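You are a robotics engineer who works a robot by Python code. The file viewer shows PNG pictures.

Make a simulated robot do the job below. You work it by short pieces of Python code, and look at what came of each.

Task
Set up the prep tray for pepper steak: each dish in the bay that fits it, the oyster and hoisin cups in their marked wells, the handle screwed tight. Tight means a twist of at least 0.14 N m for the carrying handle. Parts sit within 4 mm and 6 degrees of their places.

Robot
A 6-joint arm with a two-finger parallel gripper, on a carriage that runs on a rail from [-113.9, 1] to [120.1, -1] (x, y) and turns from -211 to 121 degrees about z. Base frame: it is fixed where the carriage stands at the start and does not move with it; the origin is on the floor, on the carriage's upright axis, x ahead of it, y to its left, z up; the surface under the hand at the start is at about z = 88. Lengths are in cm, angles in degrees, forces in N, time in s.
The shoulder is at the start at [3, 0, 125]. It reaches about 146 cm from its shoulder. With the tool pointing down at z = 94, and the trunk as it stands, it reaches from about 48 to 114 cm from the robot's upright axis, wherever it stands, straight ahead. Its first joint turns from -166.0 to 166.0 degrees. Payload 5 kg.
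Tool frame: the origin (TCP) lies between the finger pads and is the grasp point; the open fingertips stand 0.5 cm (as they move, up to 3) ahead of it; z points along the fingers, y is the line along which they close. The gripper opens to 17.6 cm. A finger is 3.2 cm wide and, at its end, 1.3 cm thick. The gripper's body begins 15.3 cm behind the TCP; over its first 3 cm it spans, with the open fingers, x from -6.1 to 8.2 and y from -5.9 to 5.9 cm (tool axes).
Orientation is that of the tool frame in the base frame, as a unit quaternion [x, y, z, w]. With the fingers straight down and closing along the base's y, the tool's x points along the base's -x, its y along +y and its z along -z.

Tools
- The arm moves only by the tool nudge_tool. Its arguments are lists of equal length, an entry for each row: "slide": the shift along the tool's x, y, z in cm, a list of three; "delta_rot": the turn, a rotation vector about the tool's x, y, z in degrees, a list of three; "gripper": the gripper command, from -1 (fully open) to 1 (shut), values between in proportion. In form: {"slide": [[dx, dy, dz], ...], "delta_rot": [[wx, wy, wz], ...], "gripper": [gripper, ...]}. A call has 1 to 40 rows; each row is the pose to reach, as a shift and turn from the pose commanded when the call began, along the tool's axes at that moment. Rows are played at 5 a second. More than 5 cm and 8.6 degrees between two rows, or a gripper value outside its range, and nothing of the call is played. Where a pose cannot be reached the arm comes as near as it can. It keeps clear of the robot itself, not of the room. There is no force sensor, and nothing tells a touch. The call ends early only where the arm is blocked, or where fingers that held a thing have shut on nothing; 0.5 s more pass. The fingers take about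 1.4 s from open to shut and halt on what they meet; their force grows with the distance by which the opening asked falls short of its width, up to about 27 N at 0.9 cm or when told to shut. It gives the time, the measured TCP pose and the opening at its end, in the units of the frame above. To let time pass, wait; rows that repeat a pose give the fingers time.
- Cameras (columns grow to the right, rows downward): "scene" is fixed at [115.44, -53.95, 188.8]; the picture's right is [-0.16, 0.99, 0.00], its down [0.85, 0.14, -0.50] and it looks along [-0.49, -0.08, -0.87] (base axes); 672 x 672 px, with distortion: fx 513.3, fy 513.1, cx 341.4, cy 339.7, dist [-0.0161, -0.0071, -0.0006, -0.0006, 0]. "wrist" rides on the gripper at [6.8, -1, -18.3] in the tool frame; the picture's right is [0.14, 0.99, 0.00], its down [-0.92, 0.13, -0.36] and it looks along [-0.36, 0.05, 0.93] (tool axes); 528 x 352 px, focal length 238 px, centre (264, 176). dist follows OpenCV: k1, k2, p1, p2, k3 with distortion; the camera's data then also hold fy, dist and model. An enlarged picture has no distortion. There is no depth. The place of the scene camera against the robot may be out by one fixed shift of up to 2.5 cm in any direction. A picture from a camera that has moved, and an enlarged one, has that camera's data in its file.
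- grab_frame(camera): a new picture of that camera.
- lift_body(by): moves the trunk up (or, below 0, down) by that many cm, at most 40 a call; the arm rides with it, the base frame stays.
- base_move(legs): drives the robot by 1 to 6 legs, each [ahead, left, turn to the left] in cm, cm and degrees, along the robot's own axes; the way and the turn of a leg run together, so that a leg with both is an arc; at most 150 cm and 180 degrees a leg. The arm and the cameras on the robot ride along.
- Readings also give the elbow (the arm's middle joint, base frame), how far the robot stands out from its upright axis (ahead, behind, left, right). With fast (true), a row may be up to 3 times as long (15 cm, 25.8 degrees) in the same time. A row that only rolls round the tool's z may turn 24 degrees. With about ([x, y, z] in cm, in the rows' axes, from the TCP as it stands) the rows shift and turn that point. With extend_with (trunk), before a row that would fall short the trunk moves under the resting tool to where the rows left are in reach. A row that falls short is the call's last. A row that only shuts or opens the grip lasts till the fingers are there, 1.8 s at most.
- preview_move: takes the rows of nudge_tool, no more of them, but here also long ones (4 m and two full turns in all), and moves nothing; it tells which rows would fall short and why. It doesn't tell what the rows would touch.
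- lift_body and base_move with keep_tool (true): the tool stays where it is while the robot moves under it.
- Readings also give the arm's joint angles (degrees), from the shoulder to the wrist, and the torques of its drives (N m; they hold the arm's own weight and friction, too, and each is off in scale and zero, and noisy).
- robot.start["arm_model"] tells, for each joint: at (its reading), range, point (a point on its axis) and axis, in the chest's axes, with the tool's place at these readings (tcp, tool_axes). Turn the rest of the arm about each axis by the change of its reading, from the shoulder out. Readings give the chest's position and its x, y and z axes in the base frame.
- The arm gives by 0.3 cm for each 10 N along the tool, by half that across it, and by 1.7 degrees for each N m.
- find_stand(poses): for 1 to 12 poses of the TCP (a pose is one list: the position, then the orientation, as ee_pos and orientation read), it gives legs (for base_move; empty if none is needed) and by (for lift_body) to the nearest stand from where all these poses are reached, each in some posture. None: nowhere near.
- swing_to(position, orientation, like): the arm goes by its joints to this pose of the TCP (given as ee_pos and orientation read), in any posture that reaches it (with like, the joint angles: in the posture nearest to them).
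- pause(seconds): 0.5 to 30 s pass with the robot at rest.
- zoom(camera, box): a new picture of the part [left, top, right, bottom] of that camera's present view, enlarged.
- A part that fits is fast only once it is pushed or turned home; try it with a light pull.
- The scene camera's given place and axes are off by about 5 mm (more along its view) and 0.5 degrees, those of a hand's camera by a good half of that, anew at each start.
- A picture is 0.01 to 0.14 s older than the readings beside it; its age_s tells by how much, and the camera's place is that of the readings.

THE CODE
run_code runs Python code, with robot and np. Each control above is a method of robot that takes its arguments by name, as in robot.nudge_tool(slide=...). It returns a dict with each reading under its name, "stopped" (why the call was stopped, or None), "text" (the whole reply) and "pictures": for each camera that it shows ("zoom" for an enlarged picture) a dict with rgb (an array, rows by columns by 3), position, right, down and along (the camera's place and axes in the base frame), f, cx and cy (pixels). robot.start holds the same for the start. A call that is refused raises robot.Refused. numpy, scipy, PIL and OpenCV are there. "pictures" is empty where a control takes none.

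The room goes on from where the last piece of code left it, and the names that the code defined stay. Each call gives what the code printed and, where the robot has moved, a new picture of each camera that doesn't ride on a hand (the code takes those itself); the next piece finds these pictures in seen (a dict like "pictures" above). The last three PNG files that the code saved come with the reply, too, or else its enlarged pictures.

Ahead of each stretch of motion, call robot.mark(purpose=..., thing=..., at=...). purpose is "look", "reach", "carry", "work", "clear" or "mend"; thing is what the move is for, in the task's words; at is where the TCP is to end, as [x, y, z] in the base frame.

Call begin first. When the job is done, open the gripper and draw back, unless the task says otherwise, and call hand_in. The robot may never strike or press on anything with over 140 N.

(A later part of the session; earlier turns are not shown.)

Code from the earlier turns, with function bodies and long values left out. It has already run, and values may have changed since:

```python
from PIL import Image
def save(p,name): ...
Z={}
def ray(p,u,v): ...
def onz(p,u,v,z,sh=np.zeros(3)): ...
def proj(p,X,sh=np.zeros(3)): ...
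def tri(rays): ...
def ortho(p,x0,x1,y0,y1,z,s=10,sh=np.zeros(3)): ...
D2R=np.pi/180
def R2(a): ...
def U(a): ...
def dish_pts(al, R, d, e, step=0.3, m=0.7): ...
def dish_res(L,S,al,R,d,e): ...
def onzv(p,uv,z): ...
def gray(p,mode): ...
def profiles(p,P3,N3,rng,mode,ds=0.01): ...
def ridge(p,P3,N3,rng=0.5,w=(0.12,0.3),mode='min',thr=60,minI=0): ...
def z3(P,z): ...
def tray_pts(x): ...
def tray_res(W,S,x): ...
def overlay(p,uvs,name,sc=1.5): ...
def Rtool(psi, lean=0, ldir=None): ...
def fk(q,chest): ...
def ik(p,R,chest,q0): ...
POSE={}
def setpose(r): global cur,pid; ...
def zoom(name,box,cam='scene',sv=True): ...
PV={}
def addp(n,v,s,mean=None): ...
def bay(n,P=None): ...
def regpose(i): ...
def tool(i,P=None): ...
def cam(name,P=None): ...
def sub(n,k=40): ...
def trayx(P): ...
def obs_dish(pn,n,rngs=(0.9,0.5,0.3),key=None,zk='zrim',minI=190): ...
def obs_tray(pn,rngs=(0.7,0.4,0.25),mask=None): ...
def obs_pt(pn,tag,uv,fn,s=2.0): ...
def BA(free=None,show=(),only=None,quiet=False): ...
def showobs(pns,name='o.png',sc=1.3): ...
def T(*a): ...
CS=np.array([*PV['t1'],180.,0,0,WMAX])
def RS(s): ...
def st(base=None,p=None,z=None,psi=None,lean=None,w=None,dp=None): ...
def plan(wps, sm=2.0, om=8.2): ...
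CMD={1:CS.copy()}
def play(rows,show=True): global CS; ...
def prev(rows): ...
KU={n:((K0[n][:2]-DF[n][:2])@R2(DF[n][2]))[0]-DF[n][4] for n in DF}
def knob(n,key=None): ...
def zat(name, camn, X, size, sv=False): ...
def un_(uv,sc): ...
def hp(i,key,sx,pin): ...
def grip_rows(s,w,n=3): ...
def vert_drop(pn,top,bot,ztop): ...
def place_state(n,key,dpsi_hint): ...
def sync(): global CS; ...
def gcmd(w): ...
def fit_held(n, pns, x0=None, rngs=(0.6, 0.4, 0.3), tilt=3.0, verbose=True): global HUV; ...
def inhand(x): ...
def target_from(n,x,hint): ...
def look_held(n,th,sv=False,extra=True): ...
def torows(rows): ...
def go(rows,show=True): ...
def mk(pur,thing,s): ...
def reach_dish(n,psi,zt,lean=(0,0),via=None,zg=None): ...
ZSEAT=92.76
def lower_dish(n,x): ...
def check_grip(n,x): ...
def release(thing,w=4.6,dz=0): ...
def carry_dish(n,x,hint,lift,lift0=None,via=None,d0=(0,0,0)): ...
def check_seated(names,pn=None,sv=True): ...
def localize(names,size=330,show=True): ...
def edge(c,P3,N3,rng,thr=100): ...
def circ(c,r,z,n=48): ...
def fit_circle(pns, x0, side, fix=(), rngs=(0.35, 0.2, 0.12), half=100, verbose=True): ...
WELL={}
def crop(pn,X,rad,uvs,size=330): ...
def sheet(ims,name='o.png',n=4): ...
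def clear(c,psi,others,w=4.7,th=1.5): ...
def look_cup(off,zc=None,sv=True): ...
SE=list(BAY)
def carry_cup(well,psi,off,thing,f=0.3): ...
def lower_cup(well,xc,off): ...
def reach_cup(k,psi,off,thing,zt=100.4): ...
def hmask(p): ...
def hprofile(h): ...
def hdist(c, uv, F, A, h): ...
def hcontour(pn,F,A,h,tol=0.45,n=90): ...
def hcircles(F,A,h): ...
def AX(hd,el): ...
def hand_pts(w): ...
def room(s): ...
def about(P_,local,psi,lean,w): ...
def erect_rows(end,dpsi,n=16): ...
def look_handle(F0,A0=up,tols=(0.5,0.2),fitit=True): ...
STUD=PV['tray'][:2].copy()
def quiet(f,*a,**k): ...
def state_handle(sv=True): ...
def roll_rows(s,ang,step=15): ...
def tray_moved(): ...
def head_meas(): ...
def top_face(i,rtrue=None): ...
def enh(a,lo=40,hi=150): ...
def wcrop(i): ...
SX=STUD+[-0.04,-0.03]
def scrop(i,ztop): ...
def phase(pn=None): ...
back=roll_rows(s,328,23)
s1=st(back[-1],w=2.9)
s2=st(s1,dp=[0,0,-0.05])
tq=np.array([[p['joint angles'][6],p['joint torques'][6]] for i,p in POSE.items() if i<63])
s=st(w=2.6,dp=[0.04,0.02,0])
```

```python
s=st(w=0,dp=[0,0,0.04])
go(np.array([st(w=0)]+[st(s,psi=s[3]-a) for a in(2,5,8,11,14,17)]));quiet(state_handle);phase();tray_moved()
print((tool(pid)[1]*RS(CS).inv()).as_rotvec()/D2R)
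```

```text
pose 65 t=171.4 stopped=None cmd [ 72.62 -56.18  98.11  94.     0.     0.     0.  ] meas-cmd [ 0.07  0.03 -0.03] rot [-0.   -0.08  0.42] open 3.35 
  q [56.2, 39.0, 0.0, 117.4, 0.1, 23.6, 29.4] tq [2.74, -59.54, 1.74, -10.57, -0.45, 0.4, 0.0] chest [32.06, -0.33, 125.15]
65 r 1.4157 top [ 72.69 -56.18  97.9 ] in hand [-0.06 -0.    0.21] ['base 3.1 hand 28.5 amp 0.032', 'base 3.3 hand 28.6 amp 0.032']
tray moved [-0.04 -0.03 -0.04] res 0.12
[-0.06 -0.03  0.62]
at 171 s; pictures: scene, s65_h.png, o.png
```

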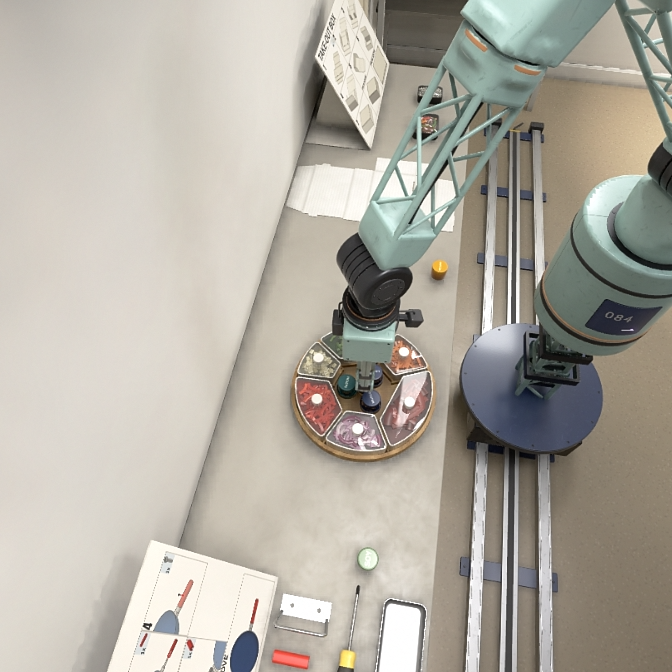

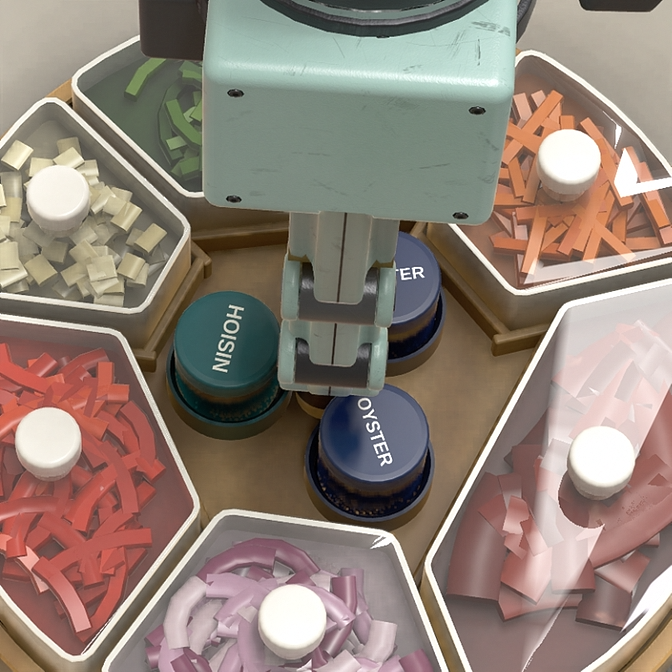

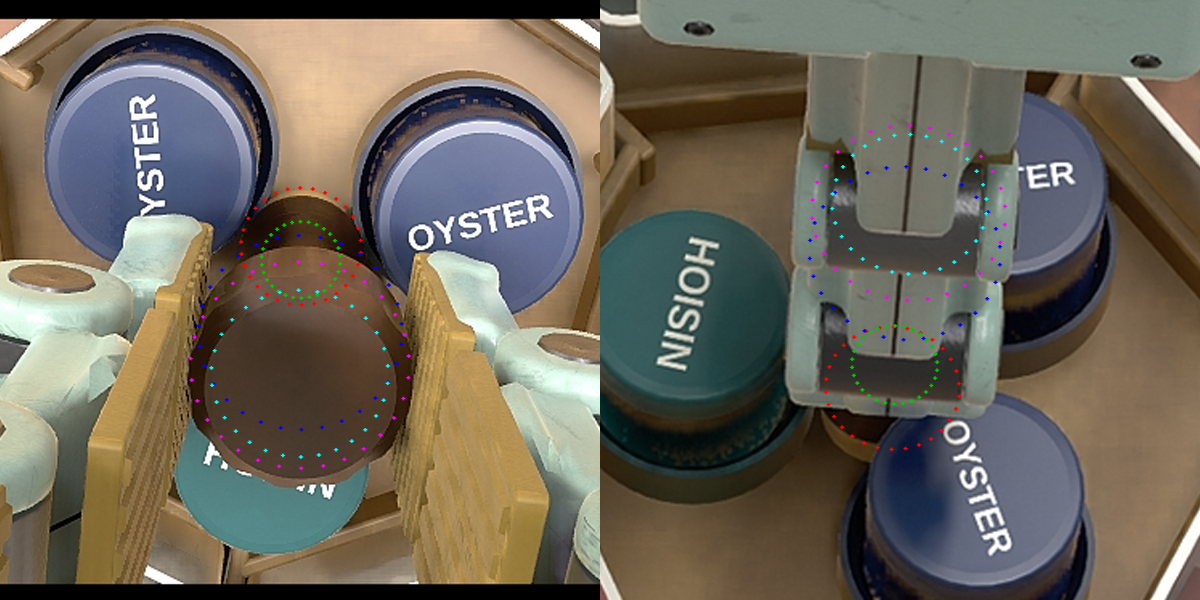

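```python
tt=[cur['joint torques'][6]]
for k in range(4):
    r=robot.pause(seconds=0.5);tt.append(r['joint torques'][6]);print(r['time_s'],r['joint angles'],r['joint torques'])
print(np.array(tt)+0.21,np.mean(tt)+0.21)
setpose(r);CMD[pid]=CS.copy();p=robot.grab_frame(camera='wrist')['pictures']['wrist'];p['cam']='wrist';p['pid']=pid;Z[f'wrist{pid}']=p;regpose(pid)
quiet(state_handle);phase();print((tool(pid)[1]*RS(CS).inv()).as_rotvec()/D2R)
```

```text
171.9 [56.2, 39.0, 0.0, 117.4, 0.1, 23.6, 29.5] [1.97, -59.81, 0.68, -10.05, -0.28, 0.01, -0.17]
172.4 [56.2, 39.0, 0.0, 117.4, 0.1, 23.6, 29.5] [3.21, -59.77, 1.19, -9.54, -0.4, 0.12, 0.05]
172.9 [56.2, 39.0, 0.0, 117.4, 0.1, 23.6, 29.5] [3.43, -59.47, 2.56, -9.5, -0.14, 0.13, -0.01]
173.4 [56.2, 39.0, 0.0, 117.4, 0.1, 23.6, 29.5] [1.63, -59.34, 0.57, -10.4, -0.13, 0.11, 0.0]
[0.21 0.04 0.26 0.2  0.21] 0.184
66 r 1.4148 top [ 72.69 -56.18  97.88] in hand [-0.07 -0.    0.22] ['base 3.1 hand 28.9 amp 0.032', 'base 3.8 hand 29.5 amp 0.030']
[-0.05 -0.06  0.28]
at 173 s; pictures: scene, s66_h.png, o.png
```

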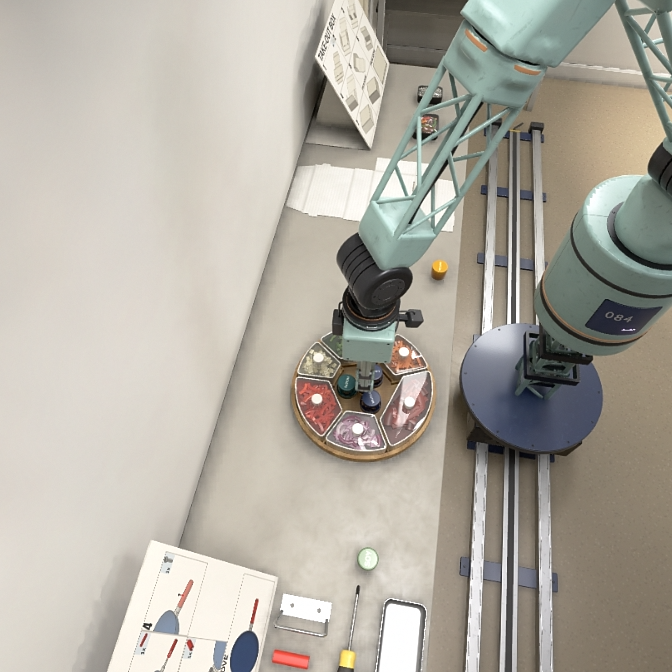

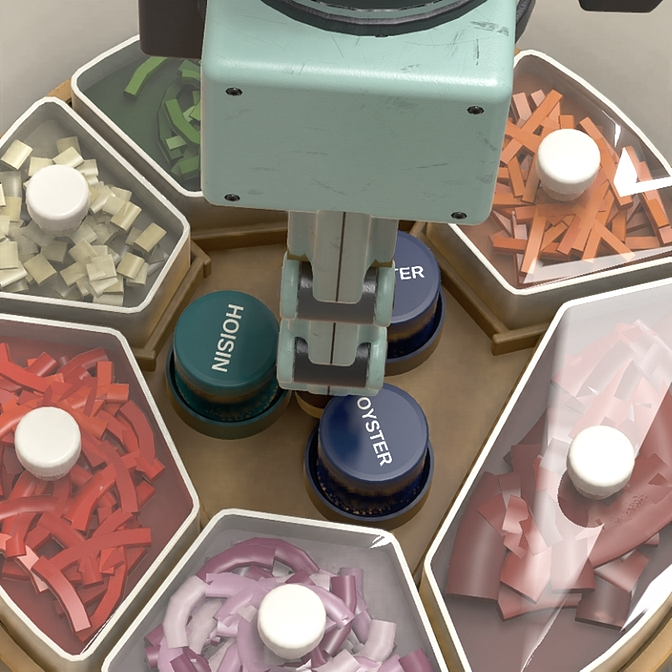

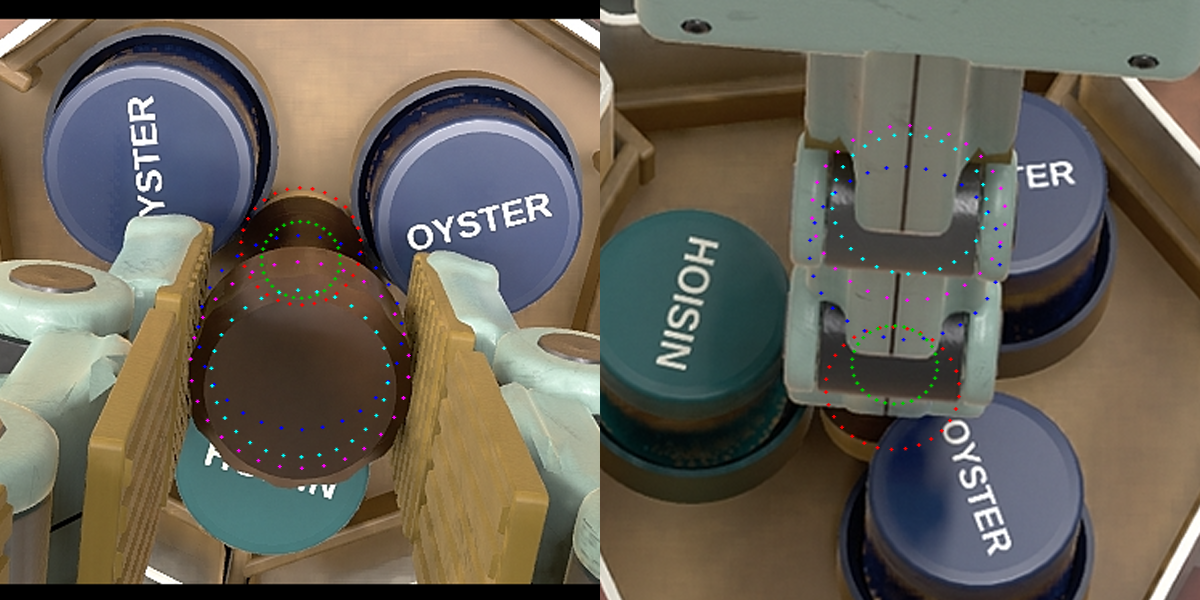

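```python
go(np.array([st(psi=CS[3]-a) for a in(4,9,14,19,22,24)]));quiet(state_handle);phase();tray_moved()
print((tool(pid)[1]*RS(CS).inv()).as_rotvec()/D2R)
```

```text
pose 67 t=174.9 stopped=None cmd [ 72.62 -56.18  98.11  70.     0.     0.     0.  ] meas-cmd [ 0.04  0.06 -0.03] rot [-0.11 -0.08  0.62] open 3.35 
  q [56.2, 39.0, 0.0, 117.4, 0.2, 23.5, 53.0] tq [4.05, -60.68, 0.98, -10.62, -0.29, 0.49, 0.1] chest [32.06, -0.34, 125.15]
67 r 1.4184 top [ 72.68 -56.18  97.92] in hand [-0.05 -0.01  0.18] ['base 3.1 hand 22.4 amp 0.030', 'base 3.2 hand 22.5 amp 0.032']
tray moved [-0.05 -0.03 -0.04] res 0.14
[-0.1  -0.05  0.74]
at 175 s; pictures: scene, s67_h.png, o.png
```

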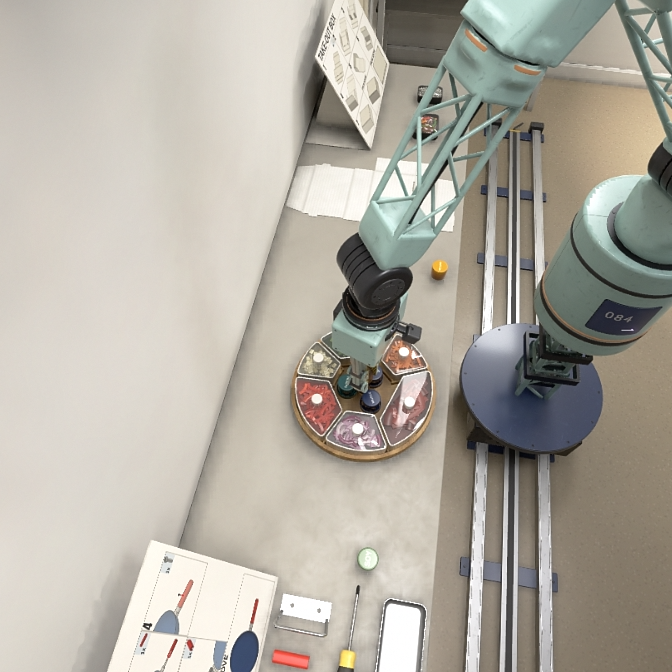

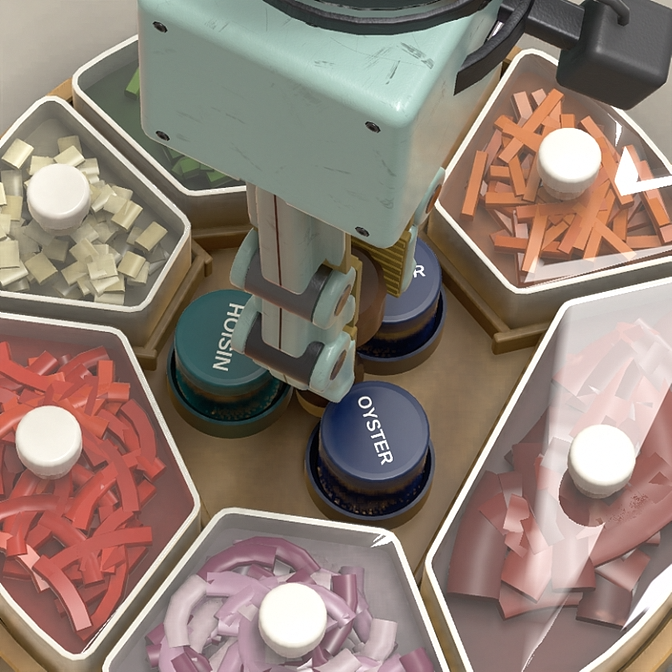

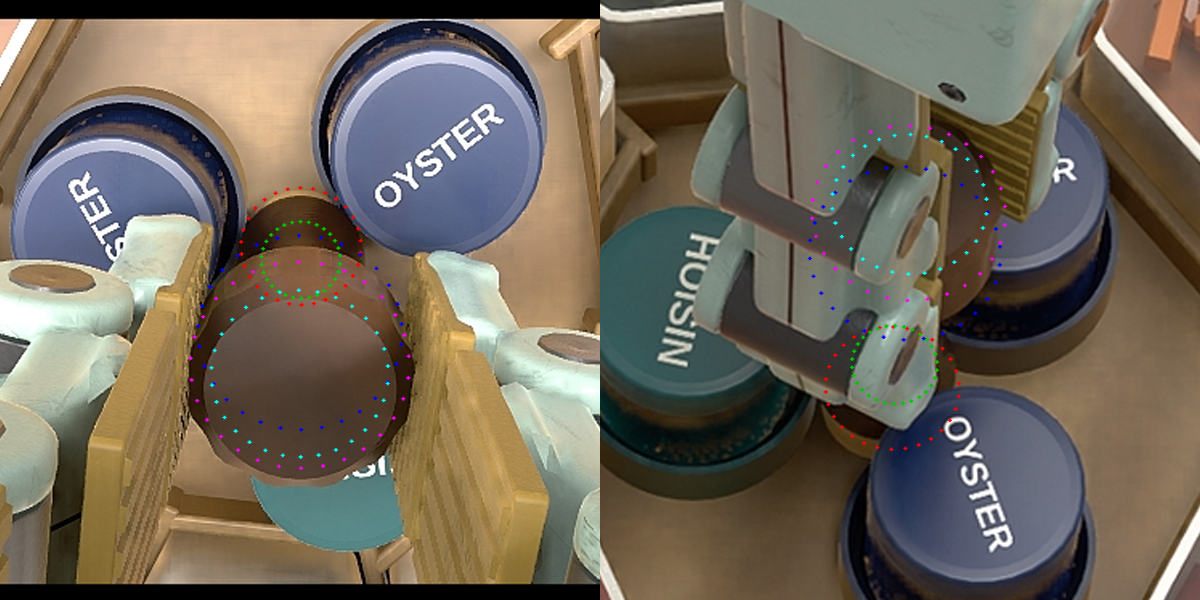

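```python
end=st(p=[60,-58,114],w=9);mk('clear','handle',end)
rows=plan([(st(z=104,w=6),2.5),(end,4.0)]);rows[:,6]=np.maximum(rows[:,6],6)
go(np.vstack([[st(w=6)],rows]))
pn=f's{pid}_T';zoom(pn,[288,318,440,470],'scene',True);zoom(f's{pid}_C',[308,332,420,444],'scene',False)
quiet(localize,SE,230);save(Z[f'w{pid}_t'],'w.png')
for n in SE:
    ku=PV['shape'][0]+KU[n]*1.015;k=SX+ku*U(bay(n)[0]);x=fit_held(n,[pn,f'w{pid}_t'],[*k,ZSEAT,bay(n)[0]],rngs=(0.35,0.25),verbose=False)
    print(n,'off',x[:2]-k,'rim z',x[2].round(2),'turn',(x[3]-bay(n)[0]).round(2),'tilt',x[4:])
for n in WELL:
    x=fit_circle([f's{pid}_C'],[*WELL[n][:2],92.7,1.86],1,fix=(2,3),half=100,rngs=(0.25,0.12),verbose=False);print(n,x[:2]-WELL[n][:2]-(SX-STUD))
a=robot.start['pictures']['scene']['rgb'];b=robot.grab_frame(camera='scene')['pictures']['scene']['rgb']
Image.fromarray(np.hstack([a,np.clip(abs(a.astype(int)-b)*3,0,255).astype('uint8')])).save('o.png')
```

```text
pose 68 t=177.8 stopped=None cmd [ 60. -58. 114.  70.   0.   0.   9.] meas-cmd [0.37 0.1  0.1 ] rot [-0.06  0.02  0.22] open 8.89 
  q [66.4, 24.5, 0.0, 118.6, 0.0, 36.9, 43.5] tq [2.92, -48.97, 1.7, -15.27, -0.09, 0.01, -0.37] chest [32.06, -0.33, 125.15]
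carrot off [ 0.01 -0.09] rim z 92.81 turn -0.04 tilt [-0.11 -0.03]
green off [-0.01  0.04] rim z 92.83 turn 0.36 tilt [ 0.11 -0.  ]
garlic off [-0.05  0.07] rim z 92.82 turn 0.21 tilt [-0.38 -0.07]
red off [0.   0.06] rim z 92.78 turn -0.19 tilt [0.18 0.17]
onion off [-0.06 -0.01] rim z 92.81 turn -0.55 tilt [-0.18  0.05]
beef off [ 0.01 -0.08] rim z 92.82 turn -0.02 tilt [-0.44  0.19]
A [-0.01  0.02]
B [-0.09  0.01]
H [-0.03 -0.11]
at 178 s; pictures: scene, s68_T.png, w.png, o.png
```

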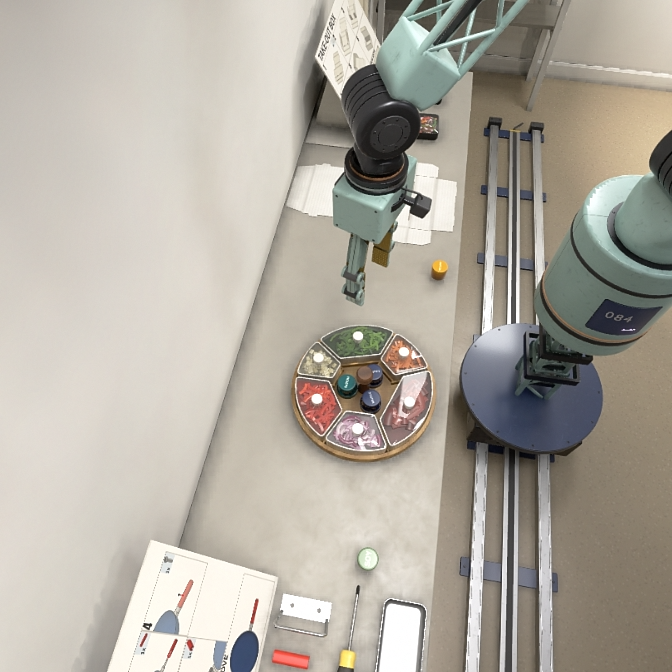

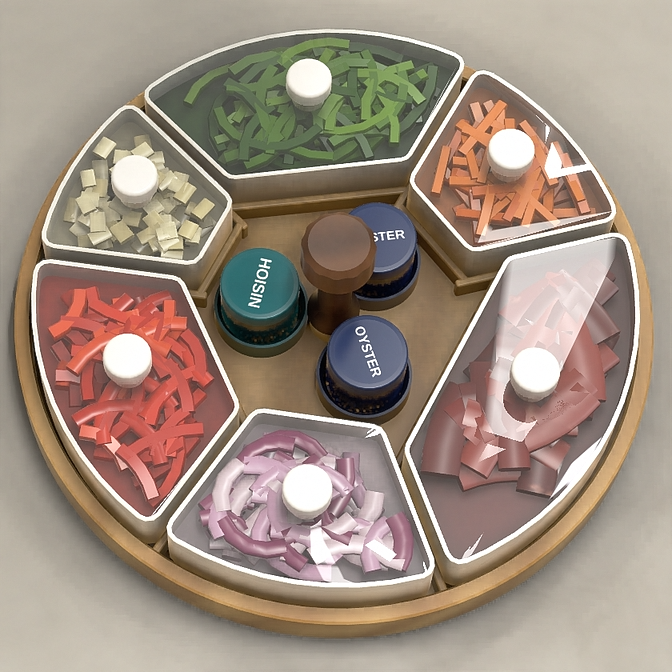

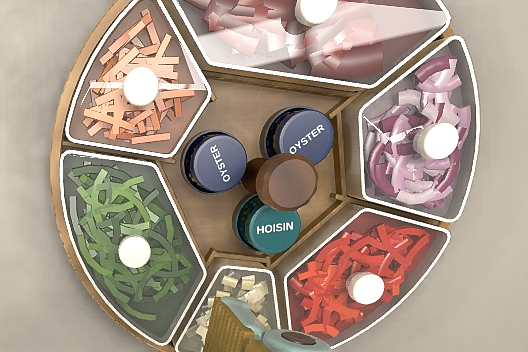

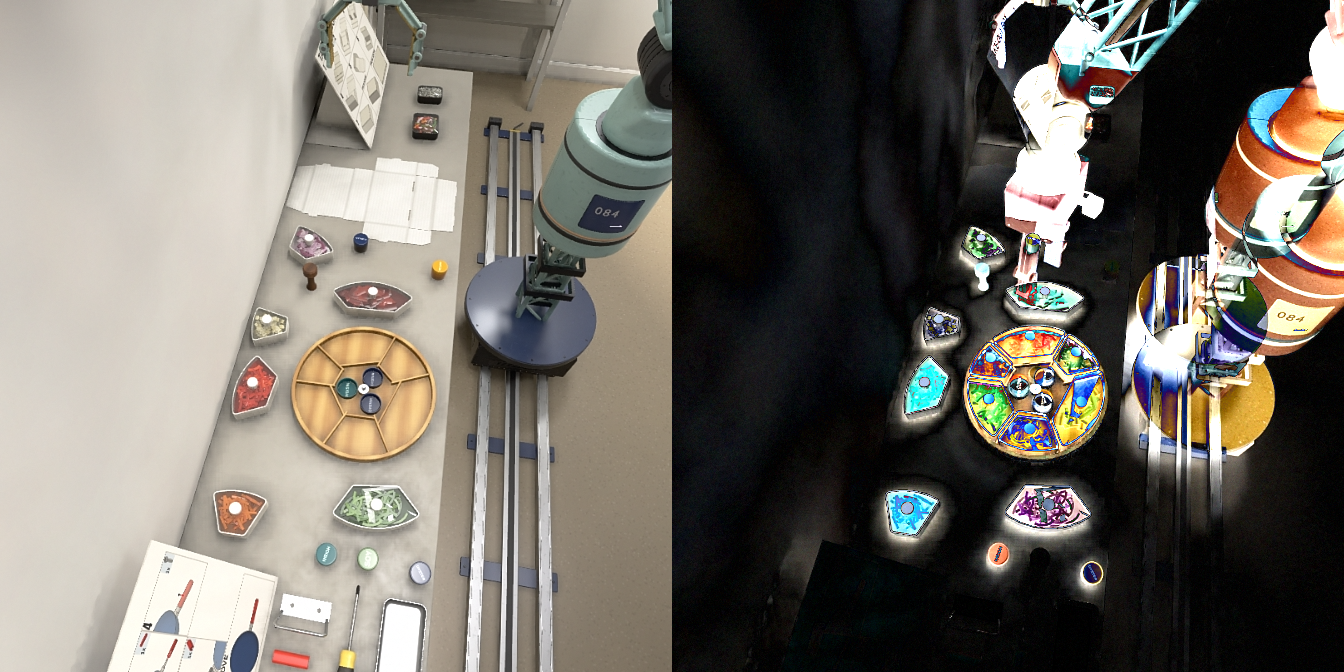

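Request:
hand_in()

```text
Handed in.
```

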